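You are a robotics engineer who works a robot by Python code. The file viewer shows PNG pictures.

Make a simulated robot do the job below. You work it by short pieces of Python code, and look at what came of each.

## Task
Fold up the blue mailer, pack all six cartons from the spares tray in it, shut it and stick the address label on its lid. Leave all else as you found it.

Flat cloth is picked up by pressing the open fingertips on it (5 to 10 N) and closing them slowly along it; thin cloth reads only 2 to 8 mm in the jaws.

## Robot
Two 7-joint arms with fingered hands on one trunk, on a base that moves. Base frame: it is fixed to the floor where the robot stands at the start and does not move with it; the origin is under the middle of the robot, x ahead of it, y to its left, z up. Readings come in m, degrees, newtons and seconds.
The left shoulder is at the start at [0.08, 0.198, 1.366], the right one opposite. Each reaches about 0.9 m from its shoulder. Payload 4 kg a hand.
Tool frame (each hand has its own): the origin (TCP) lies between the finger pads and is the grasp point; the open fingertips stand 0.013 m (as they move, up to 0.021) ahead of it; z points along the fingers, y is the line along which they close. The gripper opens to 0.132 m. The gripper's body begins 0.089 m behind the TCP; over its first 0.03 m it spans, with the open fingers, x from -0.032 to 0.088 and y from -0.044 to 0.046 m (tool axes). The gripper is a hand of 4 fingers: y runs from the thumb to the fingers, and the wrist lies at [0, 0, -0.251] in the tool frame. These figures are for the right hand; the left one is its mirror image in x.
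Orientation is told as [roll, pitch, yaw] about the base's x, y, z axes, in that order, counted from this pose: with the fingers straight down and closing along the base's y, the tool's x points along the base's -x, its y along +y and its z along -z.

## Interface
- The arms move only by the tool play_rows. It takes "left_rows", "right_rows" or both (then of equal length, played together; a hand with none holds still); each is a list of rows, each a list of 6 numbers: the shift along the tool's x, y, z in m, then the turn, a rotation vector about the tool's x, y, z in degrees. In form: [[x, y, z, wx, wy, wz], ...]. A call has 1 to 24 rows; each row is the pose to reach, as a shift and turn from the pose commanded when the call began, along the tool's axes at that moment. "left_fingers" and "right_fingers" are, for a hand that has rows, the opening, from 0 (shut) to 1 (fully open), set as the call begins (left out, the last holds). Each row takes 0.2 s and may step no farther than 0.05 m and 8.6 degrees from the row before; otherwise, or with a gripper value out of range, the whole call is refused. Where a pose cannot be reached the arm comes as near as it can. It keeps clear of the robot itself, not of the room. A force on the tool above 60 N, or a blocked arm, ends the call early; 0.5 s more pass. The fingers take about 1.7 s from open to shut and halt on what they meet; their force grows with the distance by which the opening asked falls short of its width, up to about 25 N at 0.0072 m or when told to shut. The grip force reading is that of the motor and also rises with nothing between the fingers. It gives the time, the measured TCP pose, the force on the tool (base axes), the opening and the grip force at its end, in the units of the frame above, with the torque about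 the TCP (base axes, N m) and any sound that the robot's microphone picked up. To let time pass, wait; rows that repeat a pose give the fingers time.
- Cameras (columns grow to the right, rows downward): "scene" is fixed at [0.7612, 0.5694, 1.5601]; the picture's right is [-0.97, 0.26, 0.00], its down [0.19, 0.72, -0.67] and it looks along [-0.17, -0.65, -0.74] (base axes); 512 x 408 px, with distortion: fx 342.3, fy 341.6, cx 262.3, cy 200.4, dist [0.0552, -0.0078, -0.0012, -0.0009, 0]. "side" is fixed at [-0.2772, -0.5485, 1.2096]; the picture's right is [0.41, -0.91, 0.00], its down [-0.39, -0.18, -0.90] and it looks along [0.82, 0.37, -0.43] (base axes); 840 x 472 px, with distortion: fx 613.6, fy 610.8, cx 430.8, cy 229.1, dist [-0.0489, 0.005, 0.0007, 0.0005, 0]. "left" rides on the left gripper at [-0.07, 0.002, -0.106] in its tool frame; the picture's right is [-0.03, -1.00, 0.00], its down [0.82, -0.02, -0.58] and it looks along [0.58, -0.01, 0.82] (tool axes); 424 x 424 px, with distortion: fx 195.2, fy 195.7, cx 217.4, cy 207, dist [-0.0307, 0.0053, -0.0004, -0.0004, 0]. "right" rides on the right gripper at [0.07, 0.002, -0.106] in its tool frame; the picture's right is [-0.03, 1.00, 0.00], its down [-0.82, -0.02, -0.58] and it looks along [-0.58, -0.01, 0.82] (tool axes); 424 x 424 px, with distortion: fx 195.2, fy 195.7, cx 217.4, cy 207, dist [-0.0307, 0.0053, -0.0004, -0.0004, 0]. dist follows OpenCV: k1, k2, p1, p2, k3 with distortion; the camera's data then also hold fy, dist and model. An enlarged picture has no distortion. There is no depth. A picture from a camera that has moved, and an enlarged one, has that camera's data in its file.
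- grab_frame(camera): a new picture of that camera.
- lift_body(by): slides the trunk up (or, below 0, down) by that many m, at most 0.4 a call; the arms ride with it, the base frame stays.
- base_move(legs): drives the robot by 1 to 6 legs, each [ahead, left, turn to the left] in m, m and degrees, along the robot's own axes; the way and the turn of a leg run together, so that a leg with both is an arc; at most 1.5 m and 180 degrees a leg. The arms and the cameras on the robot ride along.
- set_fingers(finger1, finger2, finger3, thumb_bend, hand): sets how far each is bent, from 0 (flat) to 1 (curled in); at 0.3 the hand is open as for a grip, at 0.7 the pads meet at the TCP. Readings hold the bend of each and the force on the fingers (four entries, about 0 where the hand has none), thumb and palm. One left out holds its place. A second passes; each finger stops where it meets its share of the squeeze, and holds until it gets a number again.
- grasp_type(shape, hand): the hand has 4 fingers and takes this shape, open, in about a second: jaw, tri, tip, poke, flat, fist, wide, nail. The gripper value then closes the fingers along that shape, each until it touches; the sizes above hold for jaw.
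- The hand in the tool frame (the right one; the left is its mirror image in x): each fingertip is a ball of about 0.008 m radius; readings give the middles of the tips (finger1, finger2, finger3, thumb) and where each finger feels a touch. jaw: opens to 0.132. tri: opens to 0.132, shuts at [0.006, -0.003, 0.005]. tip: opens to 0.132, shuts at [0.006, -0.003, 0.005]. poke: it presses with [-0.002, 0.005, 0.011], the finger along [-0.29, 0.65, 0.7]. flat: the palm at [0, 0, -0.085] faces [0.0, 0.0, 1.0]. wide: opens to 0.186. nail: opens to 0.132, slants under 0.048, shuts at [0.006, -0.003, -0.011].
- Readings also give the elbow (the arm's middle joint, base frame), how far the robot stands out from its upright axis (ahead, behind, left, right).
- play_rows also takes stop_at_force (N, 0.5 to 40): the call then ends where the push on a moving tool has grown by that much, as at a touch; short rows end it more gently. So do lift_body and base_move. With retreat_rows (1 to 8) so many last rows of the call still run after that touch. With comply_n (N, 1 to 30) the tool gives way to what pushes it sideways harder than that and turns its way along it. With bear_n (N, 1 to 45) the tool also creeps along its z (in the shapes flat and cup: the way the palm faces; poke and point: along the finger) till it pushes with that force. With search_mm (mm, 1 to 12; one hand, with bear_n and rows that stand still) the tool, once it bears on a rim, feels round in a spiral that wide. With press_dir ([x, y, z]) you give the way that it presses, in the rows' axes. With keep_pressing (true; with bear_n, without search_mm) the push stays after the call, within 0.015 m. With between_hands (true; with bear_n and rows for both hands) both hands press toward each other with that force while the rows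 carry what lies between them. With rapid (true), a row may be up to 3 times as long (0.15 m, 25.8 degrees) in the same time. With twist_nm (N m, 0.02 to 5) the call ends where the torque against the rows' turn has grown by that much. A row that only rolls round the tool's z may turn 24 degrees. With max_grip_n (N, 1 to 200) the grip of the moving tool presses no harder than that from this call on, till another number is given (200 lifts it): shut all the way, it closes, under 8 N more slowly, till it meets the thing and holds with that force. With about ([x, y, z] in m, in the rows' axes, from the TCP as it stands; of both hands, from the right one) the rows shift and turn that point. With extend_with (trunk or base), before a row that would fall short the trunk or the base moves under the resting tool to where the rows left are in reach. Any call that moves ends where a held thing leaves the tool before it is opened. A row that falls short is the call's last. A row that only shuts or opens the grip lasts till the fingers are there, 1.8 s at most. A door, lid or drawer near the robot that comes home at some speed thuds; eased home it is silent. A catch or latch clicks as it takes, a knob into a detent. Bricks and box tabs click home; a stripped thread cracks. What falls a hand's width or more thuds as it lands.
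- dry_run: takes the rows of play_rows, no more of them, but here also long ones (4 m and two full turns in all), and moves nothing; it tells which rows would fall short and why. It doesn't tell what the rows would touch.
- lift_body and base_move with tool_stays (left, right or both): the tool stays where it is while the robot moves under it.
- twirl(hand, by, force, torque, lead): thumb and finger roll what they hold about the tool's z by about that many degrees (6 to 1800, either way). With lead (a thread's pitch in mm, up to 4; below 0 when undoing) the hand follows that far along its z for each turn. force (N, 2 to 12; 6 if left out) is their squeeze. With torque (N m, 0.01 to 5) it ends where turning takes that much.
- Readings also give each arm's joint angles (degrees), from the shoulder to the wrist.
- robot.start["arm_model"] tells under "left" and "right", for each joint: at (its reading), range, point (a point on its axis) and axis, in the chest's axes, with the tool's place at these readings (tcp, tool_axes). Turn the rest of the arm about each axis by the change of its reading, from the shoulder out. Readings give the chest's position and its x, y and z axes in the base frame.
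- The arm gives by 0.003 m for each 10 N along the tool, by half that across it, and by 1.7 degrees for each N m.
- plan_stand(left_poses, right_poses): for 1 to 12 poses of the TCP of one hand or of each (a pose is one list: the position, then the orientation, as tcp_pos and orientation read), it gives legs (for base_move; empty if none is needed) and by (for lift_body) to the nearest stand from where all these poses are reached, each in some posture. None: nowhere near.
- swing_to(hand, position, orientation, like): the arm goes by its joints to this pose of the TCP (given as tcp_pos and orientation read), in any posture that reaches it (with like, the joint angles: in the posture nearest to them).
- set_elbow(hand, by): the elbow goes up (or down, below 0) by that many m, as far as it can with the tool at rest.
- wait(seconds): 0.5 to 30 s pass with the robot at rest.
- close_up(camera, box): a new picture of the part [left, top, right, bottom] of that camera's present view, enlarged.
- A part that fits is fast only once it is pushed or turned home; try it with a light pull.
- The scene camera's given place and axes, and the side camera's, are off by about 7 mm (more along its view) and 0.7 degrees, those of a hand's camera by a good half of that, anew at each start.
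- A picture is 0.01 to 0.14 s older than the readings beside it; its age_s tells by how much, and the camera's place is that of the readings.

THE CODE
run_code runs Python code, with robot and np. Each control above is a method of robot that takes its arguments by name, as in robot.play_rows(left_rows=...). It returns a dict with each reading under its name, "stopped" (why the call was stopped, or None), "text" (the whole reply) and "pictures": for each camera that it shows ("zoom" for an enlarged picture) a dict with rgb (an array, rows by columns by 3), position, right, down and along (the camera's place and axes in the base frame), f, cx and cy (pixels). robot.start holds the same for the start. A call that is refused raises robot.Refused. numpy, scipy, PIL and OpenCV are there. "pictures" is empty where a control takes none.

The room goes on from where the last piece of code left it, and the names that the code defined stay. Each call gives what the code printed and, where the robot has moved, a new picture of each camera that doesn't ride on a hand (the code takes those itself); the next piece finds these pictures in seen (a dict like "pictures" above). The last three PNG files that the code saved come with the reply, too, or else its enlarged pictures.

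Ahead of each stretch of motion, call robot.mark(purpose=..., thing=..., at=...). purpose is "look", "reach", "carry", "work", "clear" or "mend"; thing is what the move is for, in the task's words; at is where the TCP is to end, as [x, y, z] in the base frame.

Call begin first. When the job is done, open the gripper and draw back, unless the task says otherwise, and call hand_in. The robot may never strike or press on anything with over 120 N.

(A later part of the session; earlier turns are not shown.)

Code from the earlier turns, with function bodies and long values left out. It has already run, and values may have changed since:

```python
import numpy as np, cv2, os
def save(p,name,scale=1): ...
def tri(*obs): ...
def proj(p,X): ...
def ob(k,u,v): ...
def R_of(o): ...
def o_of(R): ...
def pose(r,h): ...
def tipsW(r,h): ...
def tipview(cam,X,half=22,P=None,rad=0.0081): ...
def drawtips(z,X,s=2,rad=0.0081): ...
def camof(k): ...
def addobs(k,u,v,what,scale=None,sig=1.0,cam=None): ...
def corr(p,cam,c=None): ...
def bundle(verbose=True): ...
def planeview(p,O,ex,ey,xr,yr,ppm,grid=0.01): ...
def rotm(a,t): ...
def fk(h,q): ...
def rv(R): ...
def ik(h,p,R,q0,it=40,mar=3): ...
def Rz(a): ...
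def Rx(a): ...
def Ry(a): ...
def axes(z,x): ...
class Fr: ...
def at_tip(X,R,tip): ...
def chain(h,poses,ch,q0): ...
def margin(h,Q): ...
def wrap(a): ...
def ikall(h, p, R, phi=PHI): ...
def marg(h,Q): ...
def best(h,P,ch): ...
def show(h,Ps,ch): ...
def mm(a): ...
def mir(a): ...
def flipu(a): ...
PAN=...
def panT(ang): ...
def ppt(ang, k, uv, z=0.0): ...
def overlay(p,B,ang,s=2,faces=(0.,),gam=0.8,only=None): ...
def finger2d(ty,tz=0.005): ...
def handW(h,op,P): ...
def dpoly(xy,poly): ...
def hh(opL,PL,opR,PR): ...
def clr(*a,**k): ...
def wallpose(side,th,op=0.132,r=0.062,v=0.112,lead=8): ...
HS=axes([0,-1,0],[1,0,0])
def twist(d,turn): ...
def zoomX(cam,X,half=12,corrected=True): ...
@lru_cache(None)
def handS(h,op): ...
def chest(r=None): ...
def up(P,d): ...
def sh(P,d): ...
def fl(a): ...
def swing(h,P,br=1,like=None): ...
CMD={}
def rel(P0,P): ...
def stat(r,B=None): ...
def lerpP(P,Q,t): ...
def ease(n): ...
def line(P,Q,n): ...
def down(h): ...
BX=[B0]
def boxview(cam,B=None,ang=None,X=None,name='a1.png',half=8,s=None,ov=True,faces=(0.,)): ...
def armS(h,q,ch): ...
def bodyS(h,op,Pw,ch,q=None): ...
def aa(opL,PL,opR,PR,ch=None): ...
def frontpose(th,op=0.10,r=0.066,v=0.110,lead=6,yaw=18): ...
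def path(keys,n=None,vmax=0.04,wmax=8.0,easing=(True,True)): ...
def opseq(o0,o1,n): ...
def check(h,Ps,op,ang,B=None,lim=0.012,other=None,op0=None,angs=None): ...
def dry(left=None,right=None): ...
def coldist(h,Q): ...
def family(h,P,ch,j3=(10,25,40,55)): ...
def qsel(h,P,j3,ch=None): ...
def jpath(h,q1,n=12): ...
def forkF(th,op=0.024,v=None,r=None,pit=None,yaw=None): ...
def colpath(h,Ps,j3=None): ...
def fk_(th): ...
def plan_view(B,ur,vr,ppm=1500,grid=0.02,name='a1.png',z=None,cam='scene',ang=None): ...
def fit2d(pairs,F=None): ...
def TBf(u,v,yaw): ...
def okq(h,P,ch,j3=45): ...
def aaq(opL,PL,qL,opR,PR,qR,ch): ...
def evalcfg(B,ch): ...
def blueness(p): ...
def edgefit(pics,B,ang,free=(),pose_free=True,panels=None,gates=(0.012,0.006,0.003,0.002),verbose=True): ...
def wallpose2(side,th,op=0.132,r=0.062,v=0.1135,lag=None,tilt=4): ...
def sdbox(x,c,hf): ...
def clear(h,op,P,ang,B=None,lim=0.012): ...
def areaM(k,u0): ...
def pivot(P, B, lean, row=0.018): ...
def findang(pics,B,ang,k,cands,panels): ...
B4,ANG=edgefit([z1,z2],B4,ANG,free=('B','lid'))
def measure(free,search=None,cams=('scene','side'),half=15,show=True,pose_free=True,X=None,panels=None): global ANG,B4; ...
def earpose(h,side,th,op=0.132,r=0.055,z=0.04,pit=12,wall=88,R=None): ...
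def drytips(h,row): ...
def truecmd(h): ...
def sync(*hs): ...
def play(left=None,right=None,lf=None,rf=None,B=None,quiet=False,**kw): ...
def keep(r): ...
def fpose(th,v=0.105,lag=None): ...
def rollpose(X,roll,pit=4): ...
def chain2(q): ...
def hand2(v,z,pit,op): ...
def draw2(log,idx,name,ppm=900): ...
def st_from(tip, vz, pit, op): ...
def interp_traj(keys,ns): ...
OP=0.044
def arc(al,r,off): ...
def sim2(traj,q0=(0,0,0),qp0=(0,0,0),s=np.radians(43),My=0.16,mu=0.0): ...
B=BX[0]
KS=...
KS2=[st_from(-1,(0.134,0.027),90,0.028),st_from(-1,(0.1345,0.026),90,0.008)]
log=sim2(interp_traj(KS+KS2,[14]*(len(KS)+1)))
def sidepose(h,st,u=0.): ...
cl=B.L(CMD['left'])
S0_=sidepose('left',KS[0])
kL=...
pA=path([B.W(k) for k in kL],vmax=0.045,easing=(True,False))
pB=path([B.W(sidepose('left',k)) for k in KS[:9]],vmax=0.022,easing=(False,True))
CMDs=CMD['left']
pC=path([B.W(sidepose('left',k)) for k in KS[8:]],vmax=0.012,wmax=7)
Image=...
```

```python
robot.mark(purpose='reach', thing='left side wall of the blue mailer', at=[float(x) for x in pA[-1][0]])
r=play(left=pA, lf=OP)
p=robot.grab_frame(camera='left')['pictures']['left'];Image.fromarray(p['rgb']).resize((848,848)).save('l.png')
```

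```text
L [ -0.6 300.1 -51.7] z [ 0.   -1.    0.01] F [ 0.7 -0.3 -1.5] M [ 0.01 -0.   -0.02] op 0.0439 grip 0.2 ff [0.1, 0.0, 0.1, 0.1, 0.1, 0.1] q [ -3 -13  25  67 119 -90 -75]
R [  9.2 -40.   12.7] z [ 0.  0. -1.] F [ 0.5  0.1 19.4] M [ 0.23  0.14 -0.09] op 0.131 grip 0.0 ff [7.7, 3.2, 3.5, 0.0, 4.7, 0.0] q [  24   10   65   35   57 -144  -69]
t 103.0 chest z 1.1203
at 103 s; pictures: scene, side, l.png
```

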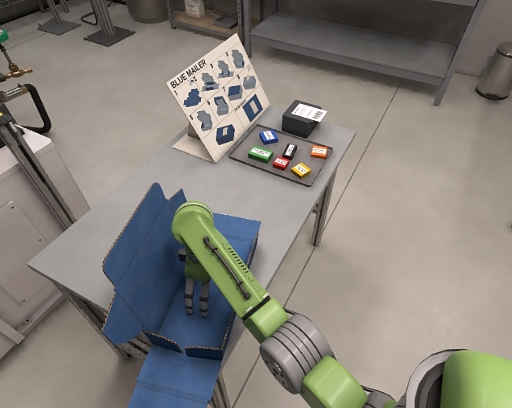

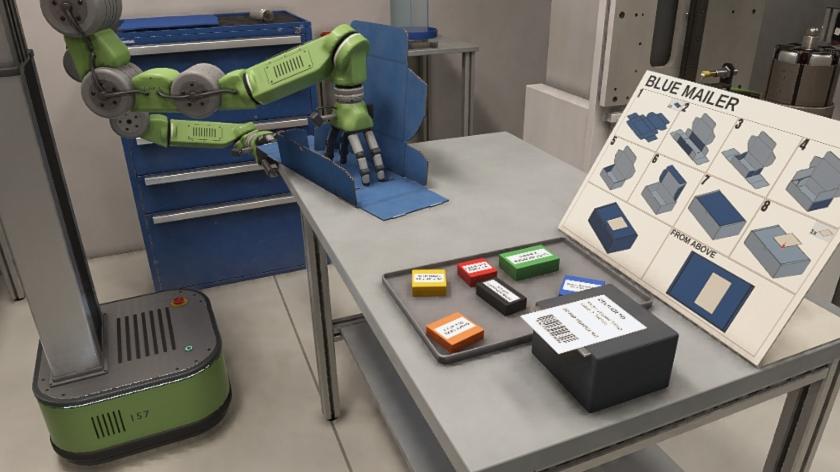

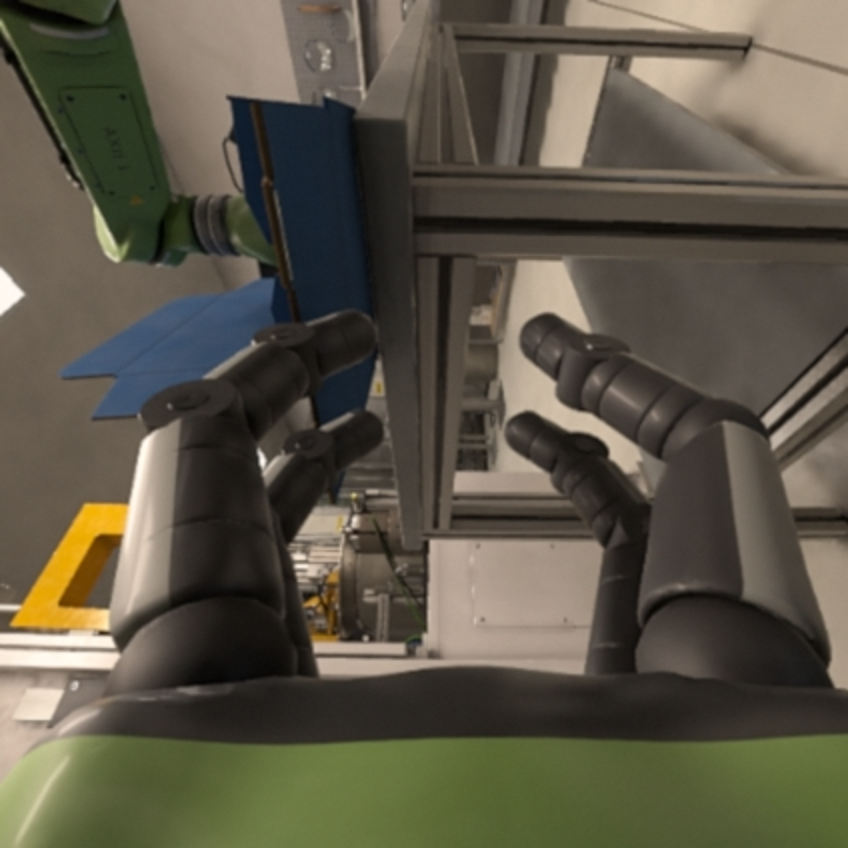

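```python
robot.mark(purpose='work', thing='left side wall of the blue mailer', at=[float(x) for x in pB[-1][0]])
r=play(left=pB)
print(r['stopped'], r.get('sound'))
print(r['text'][-600:])
p=robot.grab_frame(camera='left')['pictures']['left'];Image.fromarray(p['rgb']).resize((848,848)).save('l.png')
X=BX[0].w(np.array([[-0.11,0.22,0],[0.11,0.22,0],[-0.11,0.0,0.0],[0.11,0,0],[0.11,0.15,0.17],[-0.11,0.15,0.17]]))
z1=zoomX('scene',X);save(z1['rgb'],'a1.png');z2=zoomX('side',X);save(z2['rgb'],'a2.png')
```

```text
L [  0.8 126.3  89.4] z [ 0.   -0.91 -0.42] F [0.1 3.8 2.3] M [-0.05  0.04 -0.02] op 0.0446 grip 0.0 ff [3.5, 0.0, 0.4, 0.0, 0.0, 0.0] q [-30  -4  50  69  70 -81 -24]
R [  9.2 -39.7  12.7] z [ 0.  0. -1.] F [ 0.1  0.6 18.2] M [ 0.18  0.16 -0.04] op 0.1316 grip 0.1 ff [7.7, 2.6, 3.9, 0.1, 4.8, 0.0] q [  24   11   65   35   57 -144  -69]
t 106.1 chest z 1.1217
None None
45, 0.0056], [0.0176, -0.0742, 0.005]]
right_touch: [[0.0194, 0.077, 0.0113], [-0.0174, 0.0737, 0.0104], [-0.0186, -0.0742, 0.0104], [0.019, -0.0769, 0.0112]]
right_joint angles: [23.7, 10.6, 65.1, 35.3, 57.2, -144.1, -69.3]
right_elbow: [0.6498, 0.385, 0.9494]
left joints allow a turn about the tool's z of: [150.0, -210.0]
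trunk travel left (down, up): [-0.527, 0.313]
robot x, y, heading: [0.6257, 0.7676, -39.6]
stands out: [0.597, 0.275, 0.291, 0.485]
chest position: [0.6261, 0.7682, 1.1217]
chest axes: [[0.7684, -0.64, -0.0001], [0.64, 0.7684, -0.001], [0.0008, 0.0007, 1.0]]
stops so far: 2
at 106 s; pictures: scene, side, l.png, a1.png, a2.png
```

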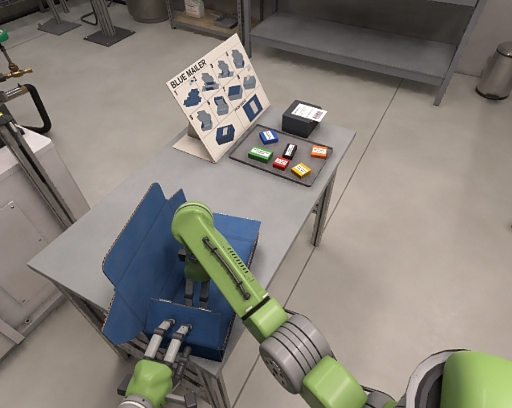

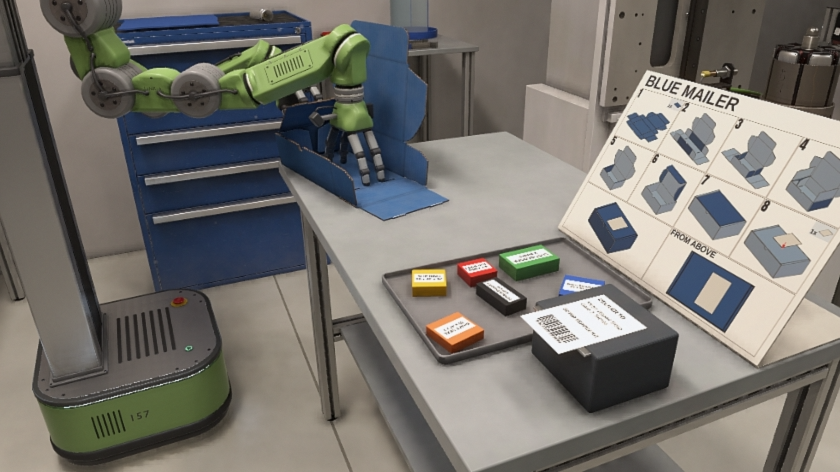

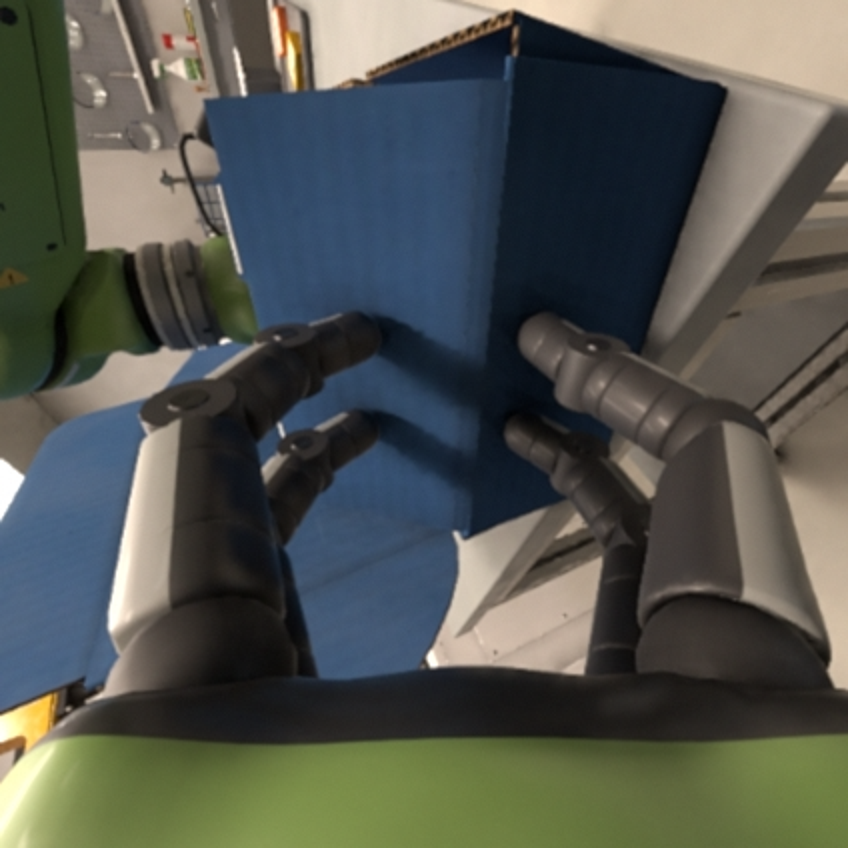

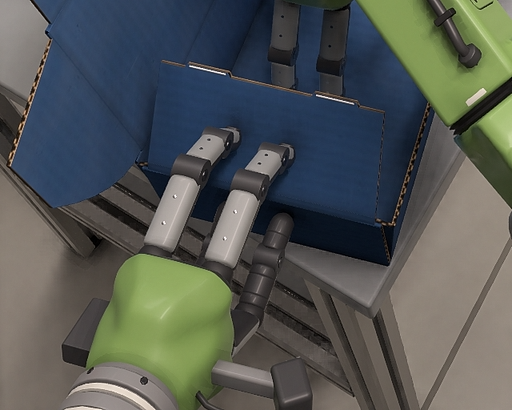

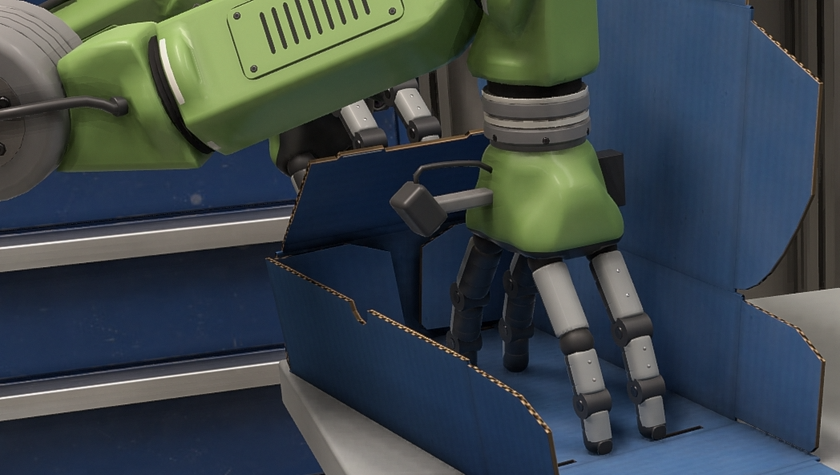

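```python
ANG.update(oL=90,sL=22,iL=22)
X=BX[0].w(np.array([[-0.11,0.15,0],[0.11,0.15,0],[-0.11,-0.14,0.0],[0.11,-0.14,0],[0.11,0.15,0.17],[-0.11,0.15,0.17]]))
zs=measure(('B','F','oL','sL','iL','eBL','eFL'),X=X)
print(ANG)
print(np.round(BX[0].l(tipsW(r,'left'))*1000,1))
```

```text
Traceback (most recent call last):
  File "code85", line 3, in <module>
    zs=measure(('B','F','oL','sL','iL','eBL','eFL'),X=X)
  File "code66", line 6, in measure
    zs=[boxview(c,half=half,X=X,name='tmp.png') for c in cams]
        ~~~~~~~^^^^^^^^^^^^^^^^^^^^^^^^^^^^^^^^
  File "code38", line 8, in boxview
    z=zoomX(cam,X,half);s=s or {'side':1.5,'scene':2}.get(cam,2.5)
  File "code28", line 6, in zoomX
    z=robot.close_up(camera=cam,box=[int(b) for b in box])['pictures']['zoom']
      ~~~~~~~~~~~~~~^^^^^^^^^^^^^^^^^^^^^^^^^^^^^^^^^^^^^^
Refused: -155 is not a number from 0 to 472
at 106 s; pictures: tmp.png
```

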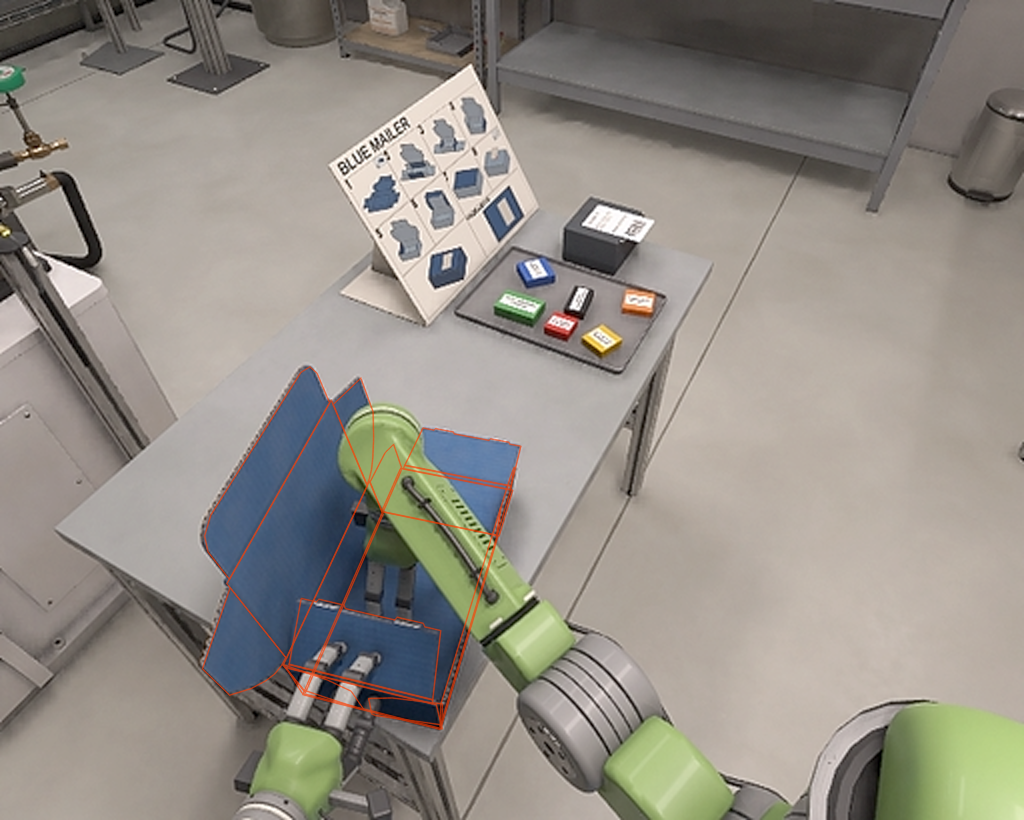

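```python
XL=np.array([[-0.11,0.15,0],[0.11,0.15,0],[-0.11,-0.14,0.0],[0.11,-0.14,0],[0.11,0.15,0.17],[-0.11,0.15,0.17]])
zs=measure(('B','F','oL','sL','iL','eBL','eFL'),X=XL)
print(ANG)
print(np.round(BX[0].l(tipsW(r,'left'))*1000,1))
print(np.round(np.array([ppt(ANG,'iL',[0,0.2807])[0],ppt(ANG,'iL',[0,0.2077])[0],ppt(ANG,'oL',[0,0.2013])[0]])*1000,1))
```

```text
shift [ 0.  -0.2] yaw -0.03 {'B': (np.float64(84.6), np.float64(0.1)), 'F': (np.float64(82.8), np.float64(0.2)), 'oL': (np.float64(90.9), np.float64(0.9)), 'sL': (np.float64(10.6), np.float64(12.9)), 'iL': (np.float64(27.1), np.float64(12.3)), 'eBL': (np.float64(93.0), np.float64(0.5)), 'eFL': (np.float64(99.6), np.float64(3.9))} | n {'F': 42, 'eBL': 5, 'eBR': 15, 'eFL': 2, 'eFR': 24, 'iL': 30, 'iR': 22, 'lid': 1, 'dL': 25, 'dR': 25, 'tuck': 16} med 0.3
{'B': np.float64(84.60657784921275), 'eFL': np.float64(99.55353352542718), 'lid': np.float64(-0.29313083715528154), 'eBL': np.float64(93.0117536287902), 'F': np.float64(82.81677991830645), 'oL': np.float64(90.87245638564582), 'sL': np.float64(10.62316129973039), 'iL': np.float64(27.11465241396661)}
[[-17.3 110.2 113.2]
 [ 18.8 109.2 115.1]
 [ 18.8 134.5  60.8]
 [-17.9 134.5  58.9]]
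[[  0.   76.5 136.5]
 [  0.  122.1  79.4]
 [  0.  123.   74.1]]
at 106 s; pictures: a1.png, a2.png
```

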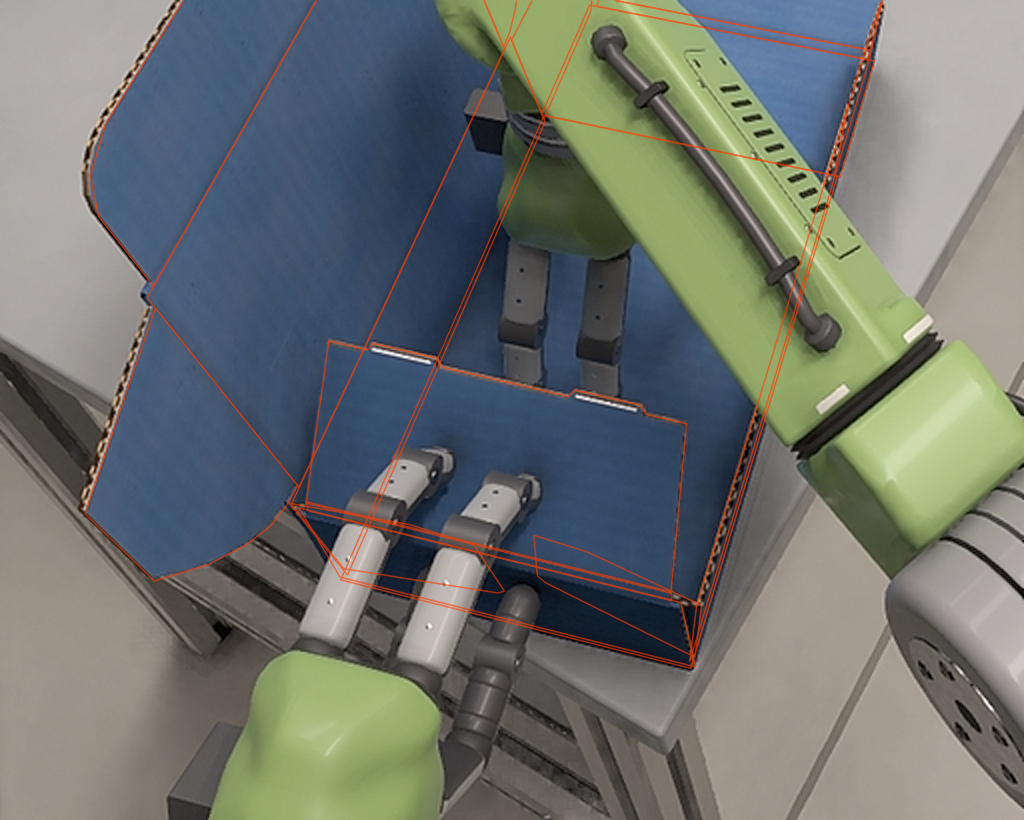

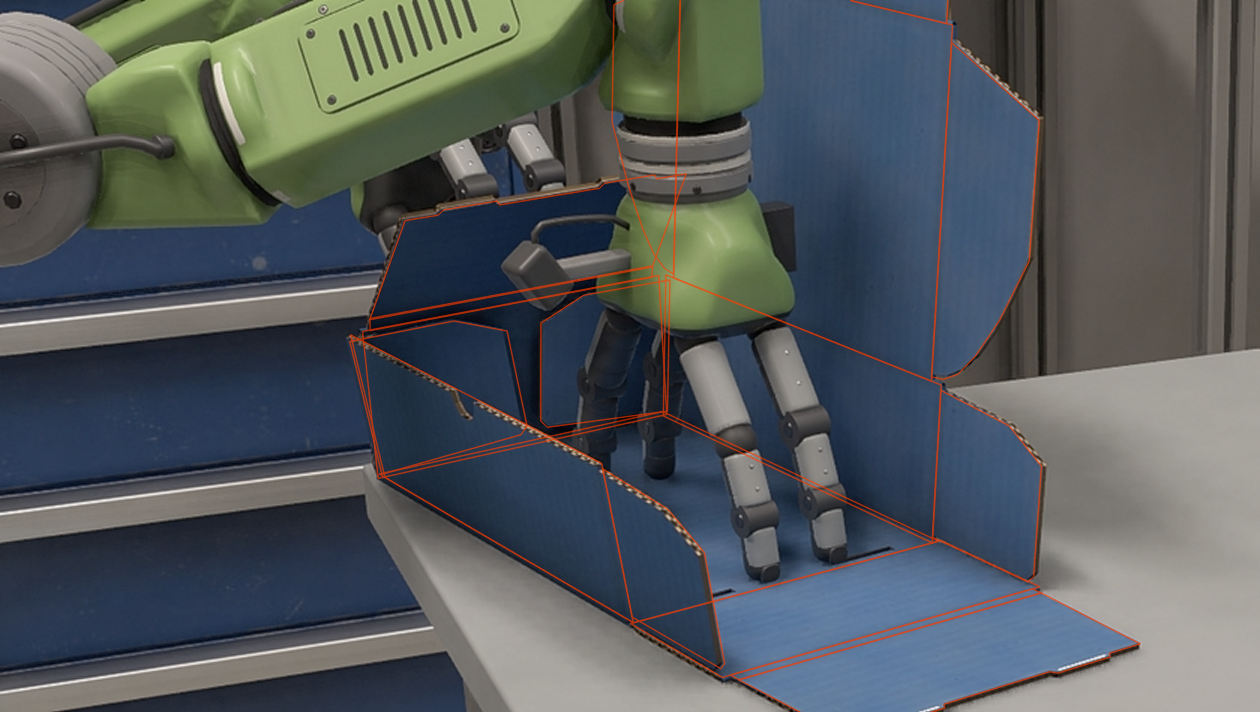

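```python
robot.mark(purpose='work', thing='left inner wall of the blue mailer', at=[float(x) for x in pC[-1][0]])
r=play(left=pC)
print(r['stopped'], [k for k in r if 'sound' in k or 'hear' in k])
print(r['text'][:300])
print(np.round(BX[0].l(tipsW(r,'left'))*1000,1))
p=robot.grab_frame(camera='left')['pictures']['left'];Image.fromarray(p['rgb']).resize((848,848)).save('l.png')
X=BX[0].w(np.array([[-0.11,0.16,0],[0.11,0.16,0],[-0.11,0.0,0.0],[0.11,0,0],[0.11,0.15,0.12],[-0.11,0.15,0.12]]))
z1=zoomX('scene',X,5);save(z1['rgb'],'a1.png',2);z2=zoomX('side',X,5);save(z2['rgb'],'a2.png',1.5)
```

```text
L [  0.7 101.7  39.6] z [ 0.  0. -1.] F [-1.2  1.8  4.5] M [-0.03  0.02 -0.01] op 0.0451 grip 0.0 ff [1.0, 1.2, 1.3, 0.1, 1.6, 0.1] q [ -47   58   24   15   42 -122   11]
R [  9.1 -40.   12.7] z [ 0.01 -0.   -1.  ] F [ 0.6  1.8 18.9] M [ 0.11  0.13 -0.08] op 0.1317 grip 0.0 ff [7.6, 2.6, 3.3, 0.0, 5.6, 0.0] q [  24   10   66   35   58 -145  -69]
t 109.2 chest z 1.1156
None []
time_s: 109.2
left_tcp_pos: [0.8438, 0.2454, 0.8014]
left_orientation: [-0.1, 0.2, 151.9]
left_wrist_force: [-0.2, 2.1, 4.5]
left_ft_torque: [-0.02, 0.03, -0.01]
left_opening: 0.0451
left_grasp_force: 0.0
left_shape: jaw
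left_bend: [0.57, 0.57, 0.57, 0.57]
left_finger forces: [1.0, 1.2, 1.3, 0.1, 1.
[[-17.5  72.1  34.8]
 [ 18.9  70.6  34.8]
 [ 18.8 131.   34.9]
 [-17.9 132.8  34. ]]
at 109 s; pictures: scene, side, l.png, a1.png, a2.png
```

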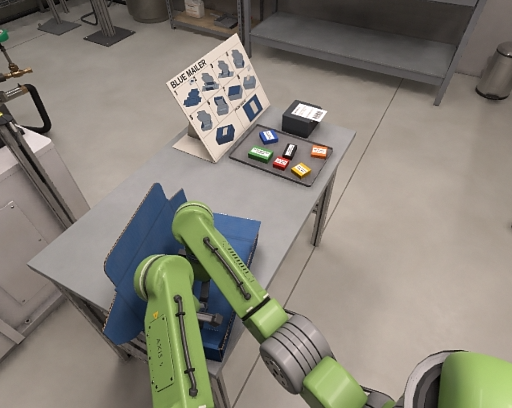

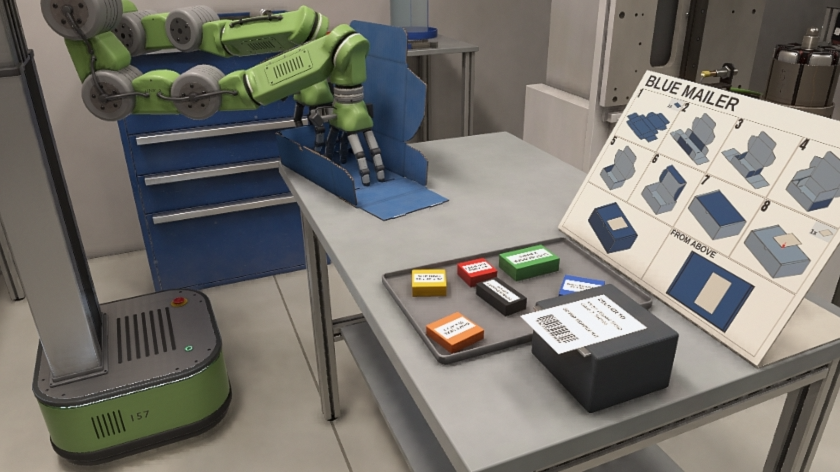

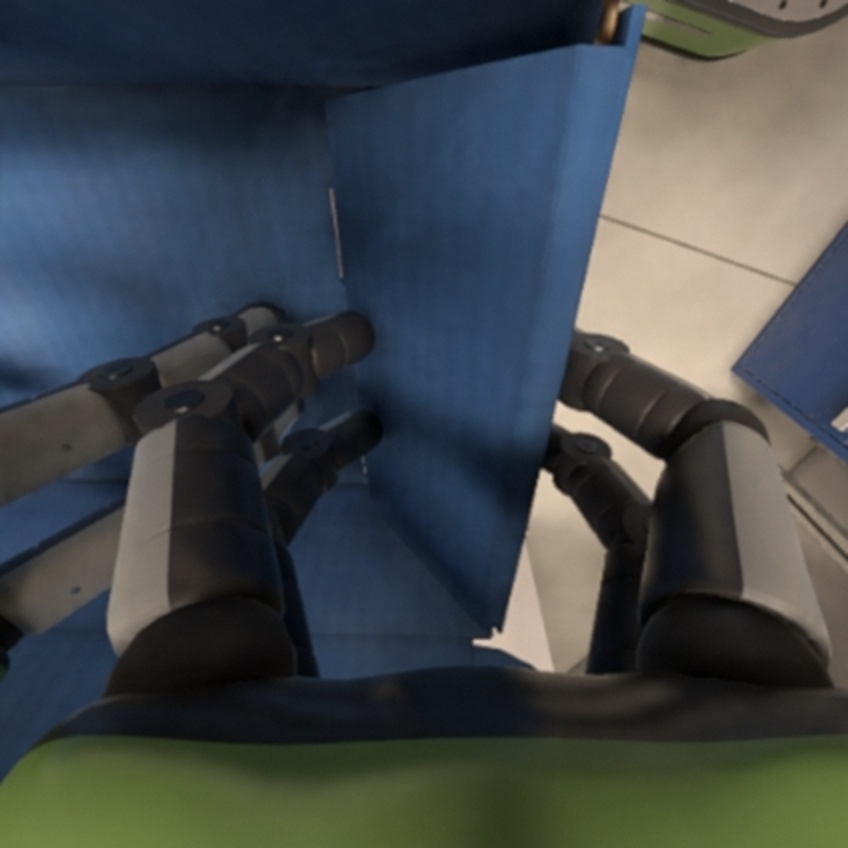

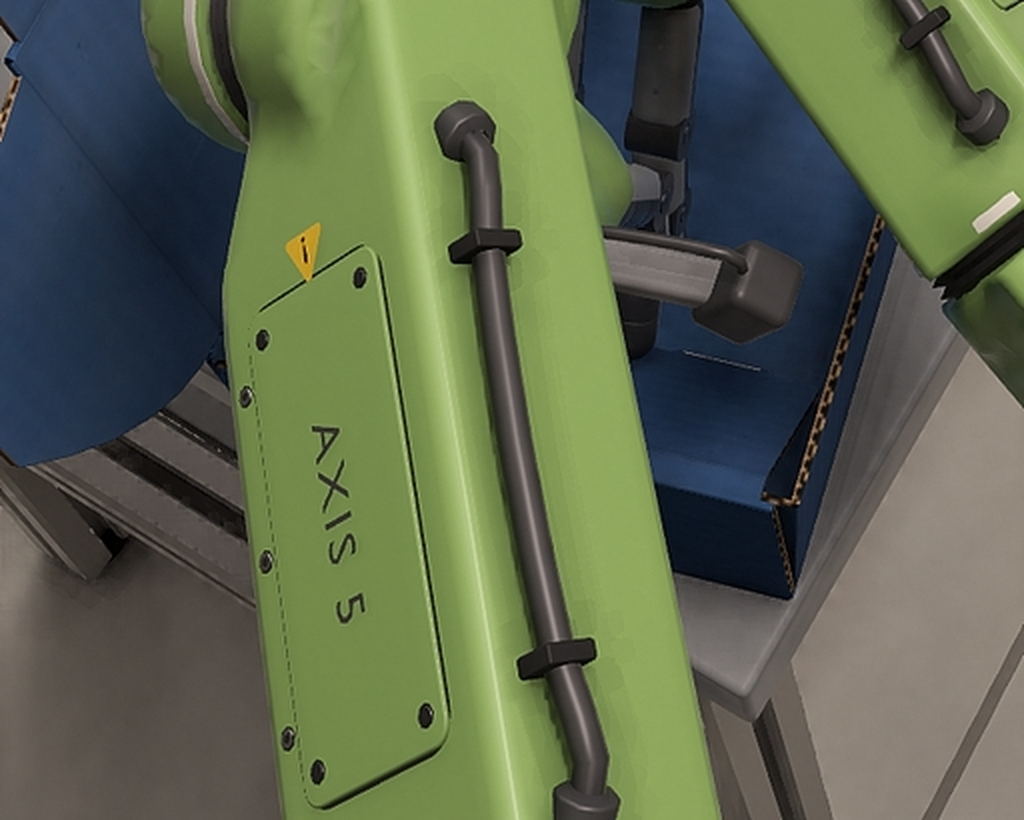

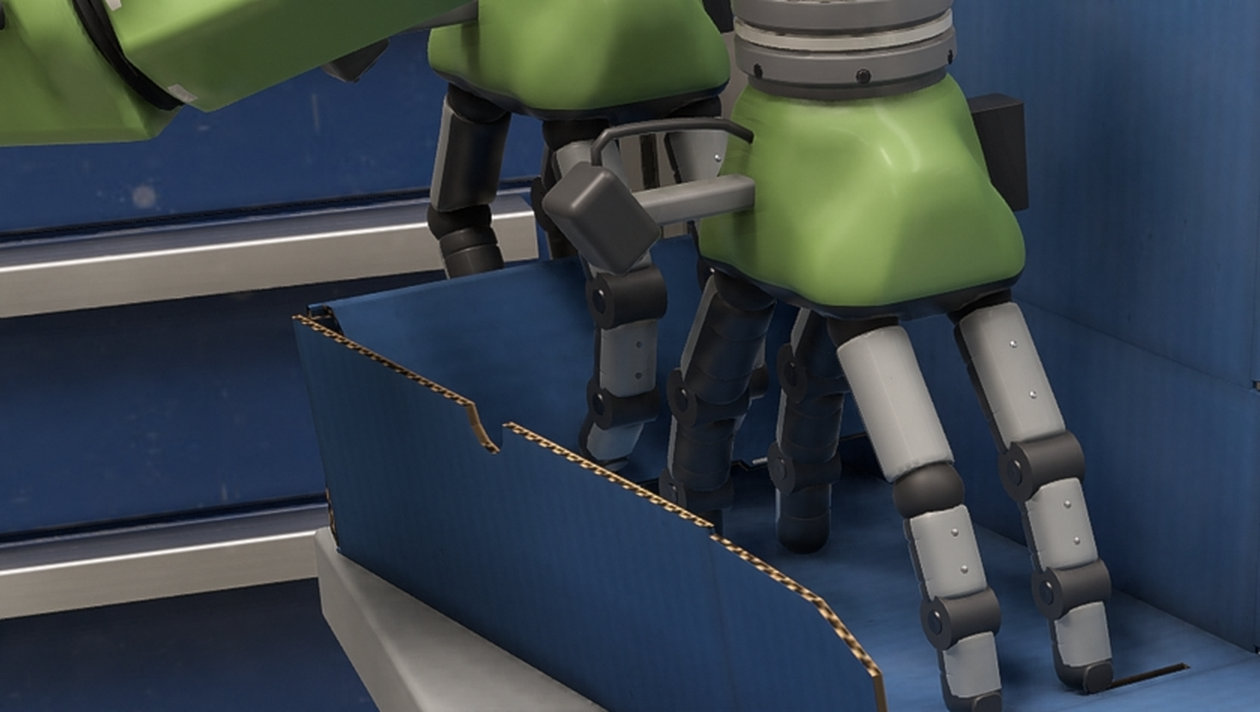

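```python
pD=[BX[0].W(sidepose('left',st)) for st in [(0.1113,0.034,90,0),(0.119,0.032,90,0),(0.1225,0.031,90,0),(0.1225,0.031,90,0)]]
robot.mark(purpose='work', thing='tabs of the left inner wall', at=[float(x) for x in pD[-1][0]])
r=play(left=pD,lf=0)
print(r['stopped'], [k for k in r if 'sound' in k or 'hear' in k])
print(r['text'][:900])
print(np.round(BX[0].l(tipsW(r,'left'))*1000,1))
p=robot.grab_frame(camera='left')['pictures']['left'];Image.fromarray(p['rgb']).resize((848,848)).save('l.png')
p=robot.grab_frame(camera='right')['pictures']['right'];Image.fromarray(p['rgb']).resize((848,848)).save('r.png')
z2=zoomX('side',X,5);save(z2['rgb'],'a2.png',1.5)
```

```text
L [  0.6 119.4  33.7] z [ 0. -0. -1.] F [ 1.8 -1.4  4.9] M [-0.02 -0.01  0.07] op 0.021 grip 25.3 ff [15.8, 16.0, 15.8, 0.0, 13.4, 0.1] q [ -46   50   34   17   44 -126   13]
R [  8.2 -41.7  14.3] z [ 0.01  0.   -1.  ] F [ 1.2 -1.8 20.2] M [0.33 0.15 0.  ] op 0.1321 grip 0.0 ff [9.3, 3.1, 2.5, 0.0, 5.2, 0.1] q [  24   11   66   35   58 -145  -69]
t 110.5 chest z 1.1153
None []
time_s: 110.5
left_tcp_pos: [0.852, 0.2611, 0.7955]
left_orientation: [0.1, 0.1, 152.1]
left_wrist_force: [0.9, -2.1, 4.9]
left_ft_torque: [-0.02, 0.0, 0.07]
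left_opening: 0.021
left_grasp_force: 25.3
left_shape: jaw
left_bend: [0.71, 0.71, 0.7, 0.65]
left_finger forces: [15.8, 16.0, 15.8, 0.0, 13.4, 0.1]
left_fingertips: [[-0.0179, 0.008, 0.0003], [0.0179, 0.0078, 0.0], [0.0177, -0.0111, 0.0019], [-0.019, -0.0109, 0.0019]]
left_touch: [[-0.0184, 0.0033, -0.0001], [0.0181, 0.0031, 0.0003], [0.0185, -0.0054, 0.0017], [-0.0192, -0.0065, 0.0013]]
left_joint angles: [-46.5, 49.9, 34.1, 16.9, 44.1, -125.5, 12.6]
left_elbow: [0.8283, 0.5706, 1.0283]
right_tcp_pos: [0.7833, 0.1151, 0.7761]
right_orientation: [0.1, -0.3, -26.9]
right_wrist_force: [0.2, -2.1, 20.2]
right_ft_torque: [0.36, -0.02, 0.0]
right_opening: 0.1321
right_grasp_force: 0.0
right_shape: jaw
right_bend: [0.3, 0.3, 0.3, 0.3]
ri
[[-17.3 111.4  33.4]
 [ 18.5 111.6  33.7]
 [ 18.3 130.5  31.8]
 [-18.4 130.3  31.7]]
at 110 s; pictures: scene, side, l.png, r.png, a2.png
```

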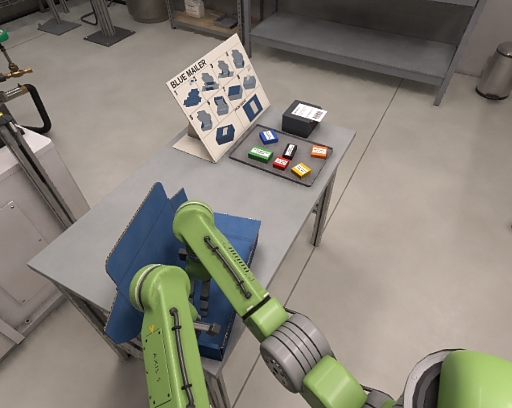

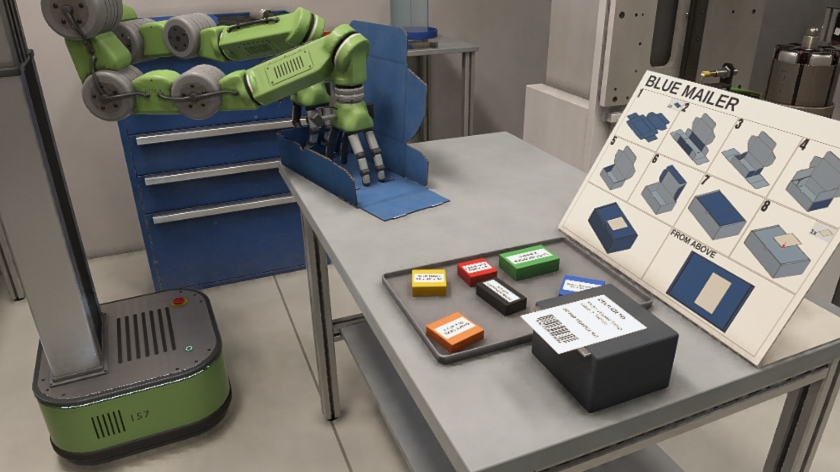

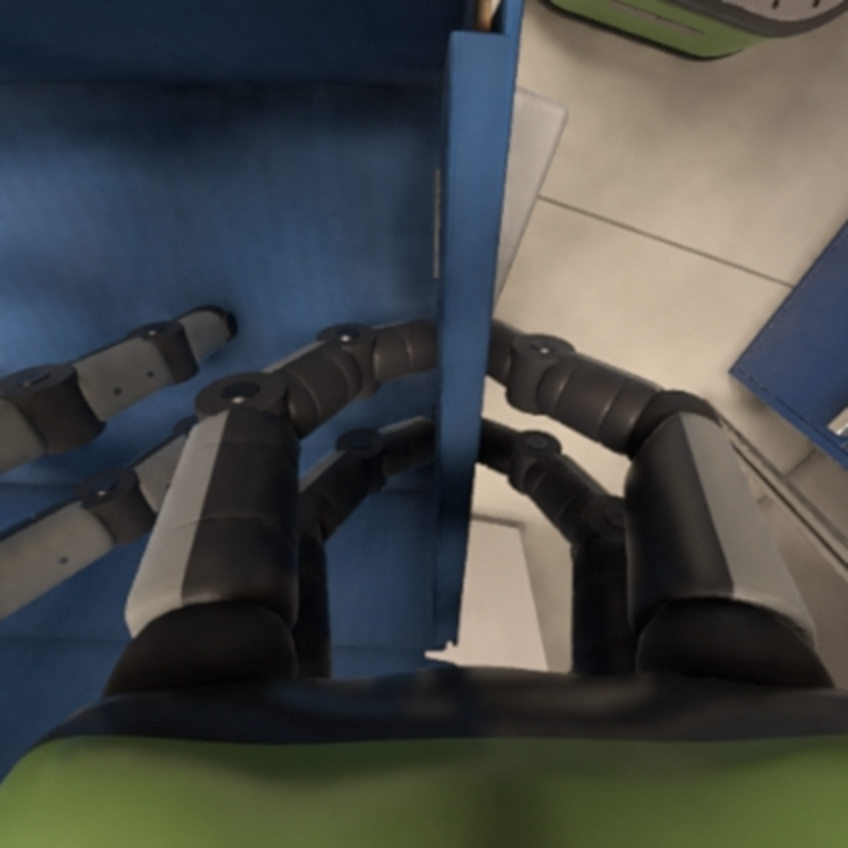

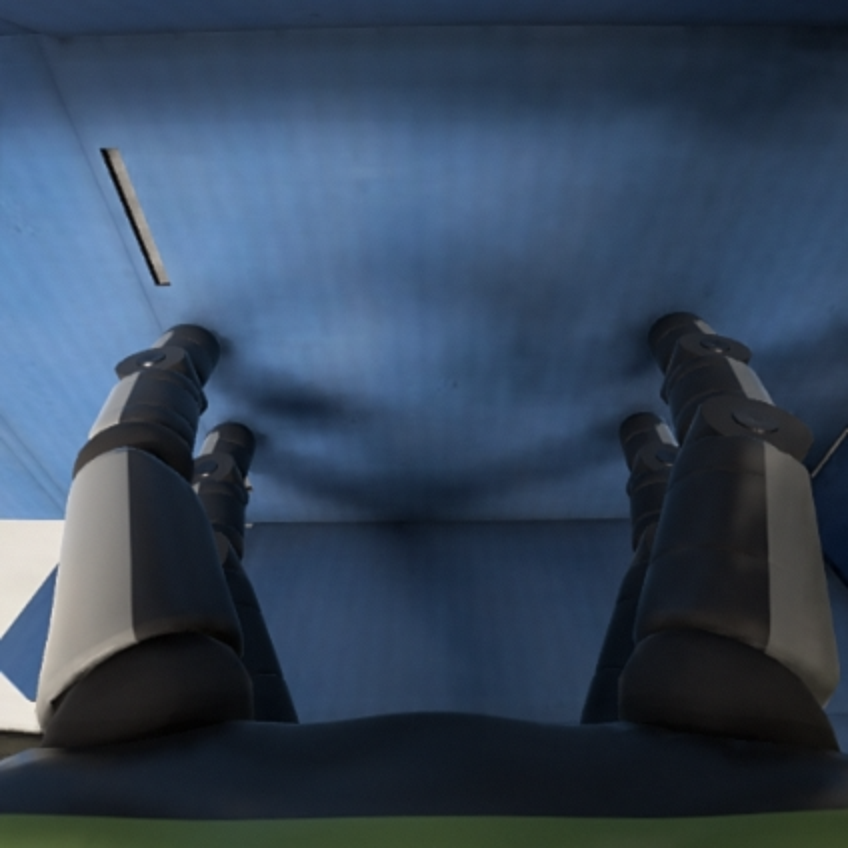

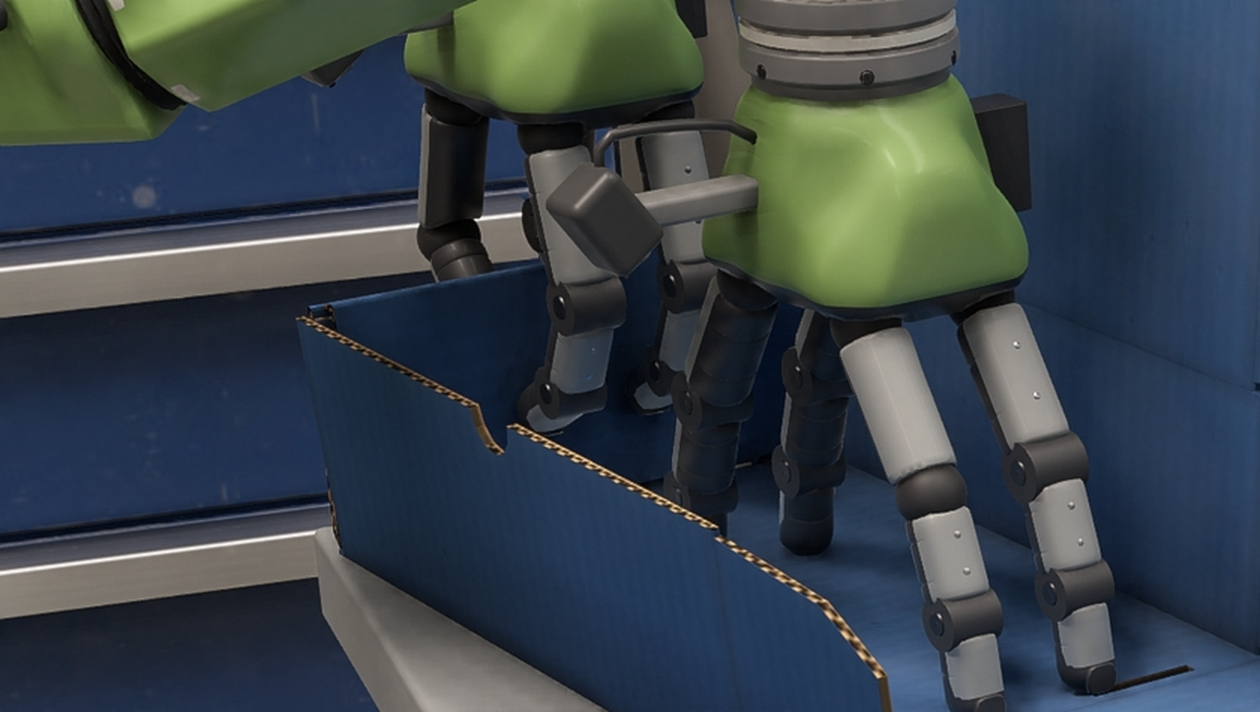

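```python
print(r['text'][900:]); print(list(r.keys()))
z=robot.close_up(camera='left',box=[180,60,260,160])['pictures']['zoom'];save(z['rgb'],'l.png',2)
z=robot.close_up(camera='right',box=[354,190,424,280])['pictures']['zoom'];save(z['rgb'],'r.png',2)
zs=measure(('B','F'),X=XL,show=False)
z2=zoomX('side',BX[0].w(np.array([[0.0,0.12,0],[0.08,0.12,0.02]])),5);save(z2['rgb'],'a2.png',1.5)
```

```text
ght_finger forces: [9.3, 3.1, 2.5, 0.0, 5.2, 0.1]
right_fingertips: [[0.0177, 0.0742, 0.0064], [-0.0187, 0.0728, 0.0055], [-0.0184, -0.0738, 0.0052], [0.0194, -0.0757, 0.0054]]
right_touch: [[0.0185, 0.0766, 0.0117], [-0.0185, 0.0732, 0.0124], [-0.018, -0.0732, 0.0113], [0.0196, -0.0751, 0.0111]]
right_joint angles: [23.8, 10.6, 66.3, 34.7, 58.0, -144.9, -68.8]
right_elbow: [0.6483, 0.3822, 0.95]
left joints allow a turn about the tool's z of: [190.0, -160.0]
trunk travel left (down, up): [-0.527, 0.313]
robot x, y, heading: [0.6256, 0.7674, -39.6]
stands out: [0.597, 0.275, 0.293, 0.487]
chest position: [0.6248, 0.7662, 1.1153]
chest axes: [[0.7681, -0.6404, -0.0006], [0.6404, 0.7681, 0.0008], [-0.0001, -0.001, 1.0]]
stops so far: 2
['stopped', 'text', 'time_s', 'left_tcp_pos', 'left_orientation', 'left_wrist_force', 'left_ft_torque', 'left_opening', 'left_grasp_force', 'left_shape', 'left_bend', 'left_finger forces', 'left_fingertips', 'left_touch', 'left_joint angles', 'left_elbow', 'right_tcp_pos', 'right_orientation', 'right_wrist_force', 'right_ft_torque', 'right_opening', 'right_grasp_force', 'right_shape', 'right_bend', 'right_finger forces', 'right_fingertips', 'right_touch', 'right_joint angles', 'right_elbow', "left joints allow a turn about the tool's z of", 'trunk travel left (down, up)', 'robot x, y, heading', 'stands out', 'chest position', 'chest axes', 'stops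 so far', 'pictures']
shift [ 0.1 -2.2] yaw -0.04 {'B': (np.float64(85.6), np.float64(0.1)), 'F': (np.float64(84.4), np.float64(0.2))} | n {'F': 43, 'eBL': 0, 'eBR': 15, 'eFL': 3, 'eFR': 25, 'iL': 0, 'iR': 22, 'lid': 0, 'dL': 26, 'dR': 25, 'tuck': 16} med 0.34
at 110 s; pictures: l.png, r.png, a2.png
```

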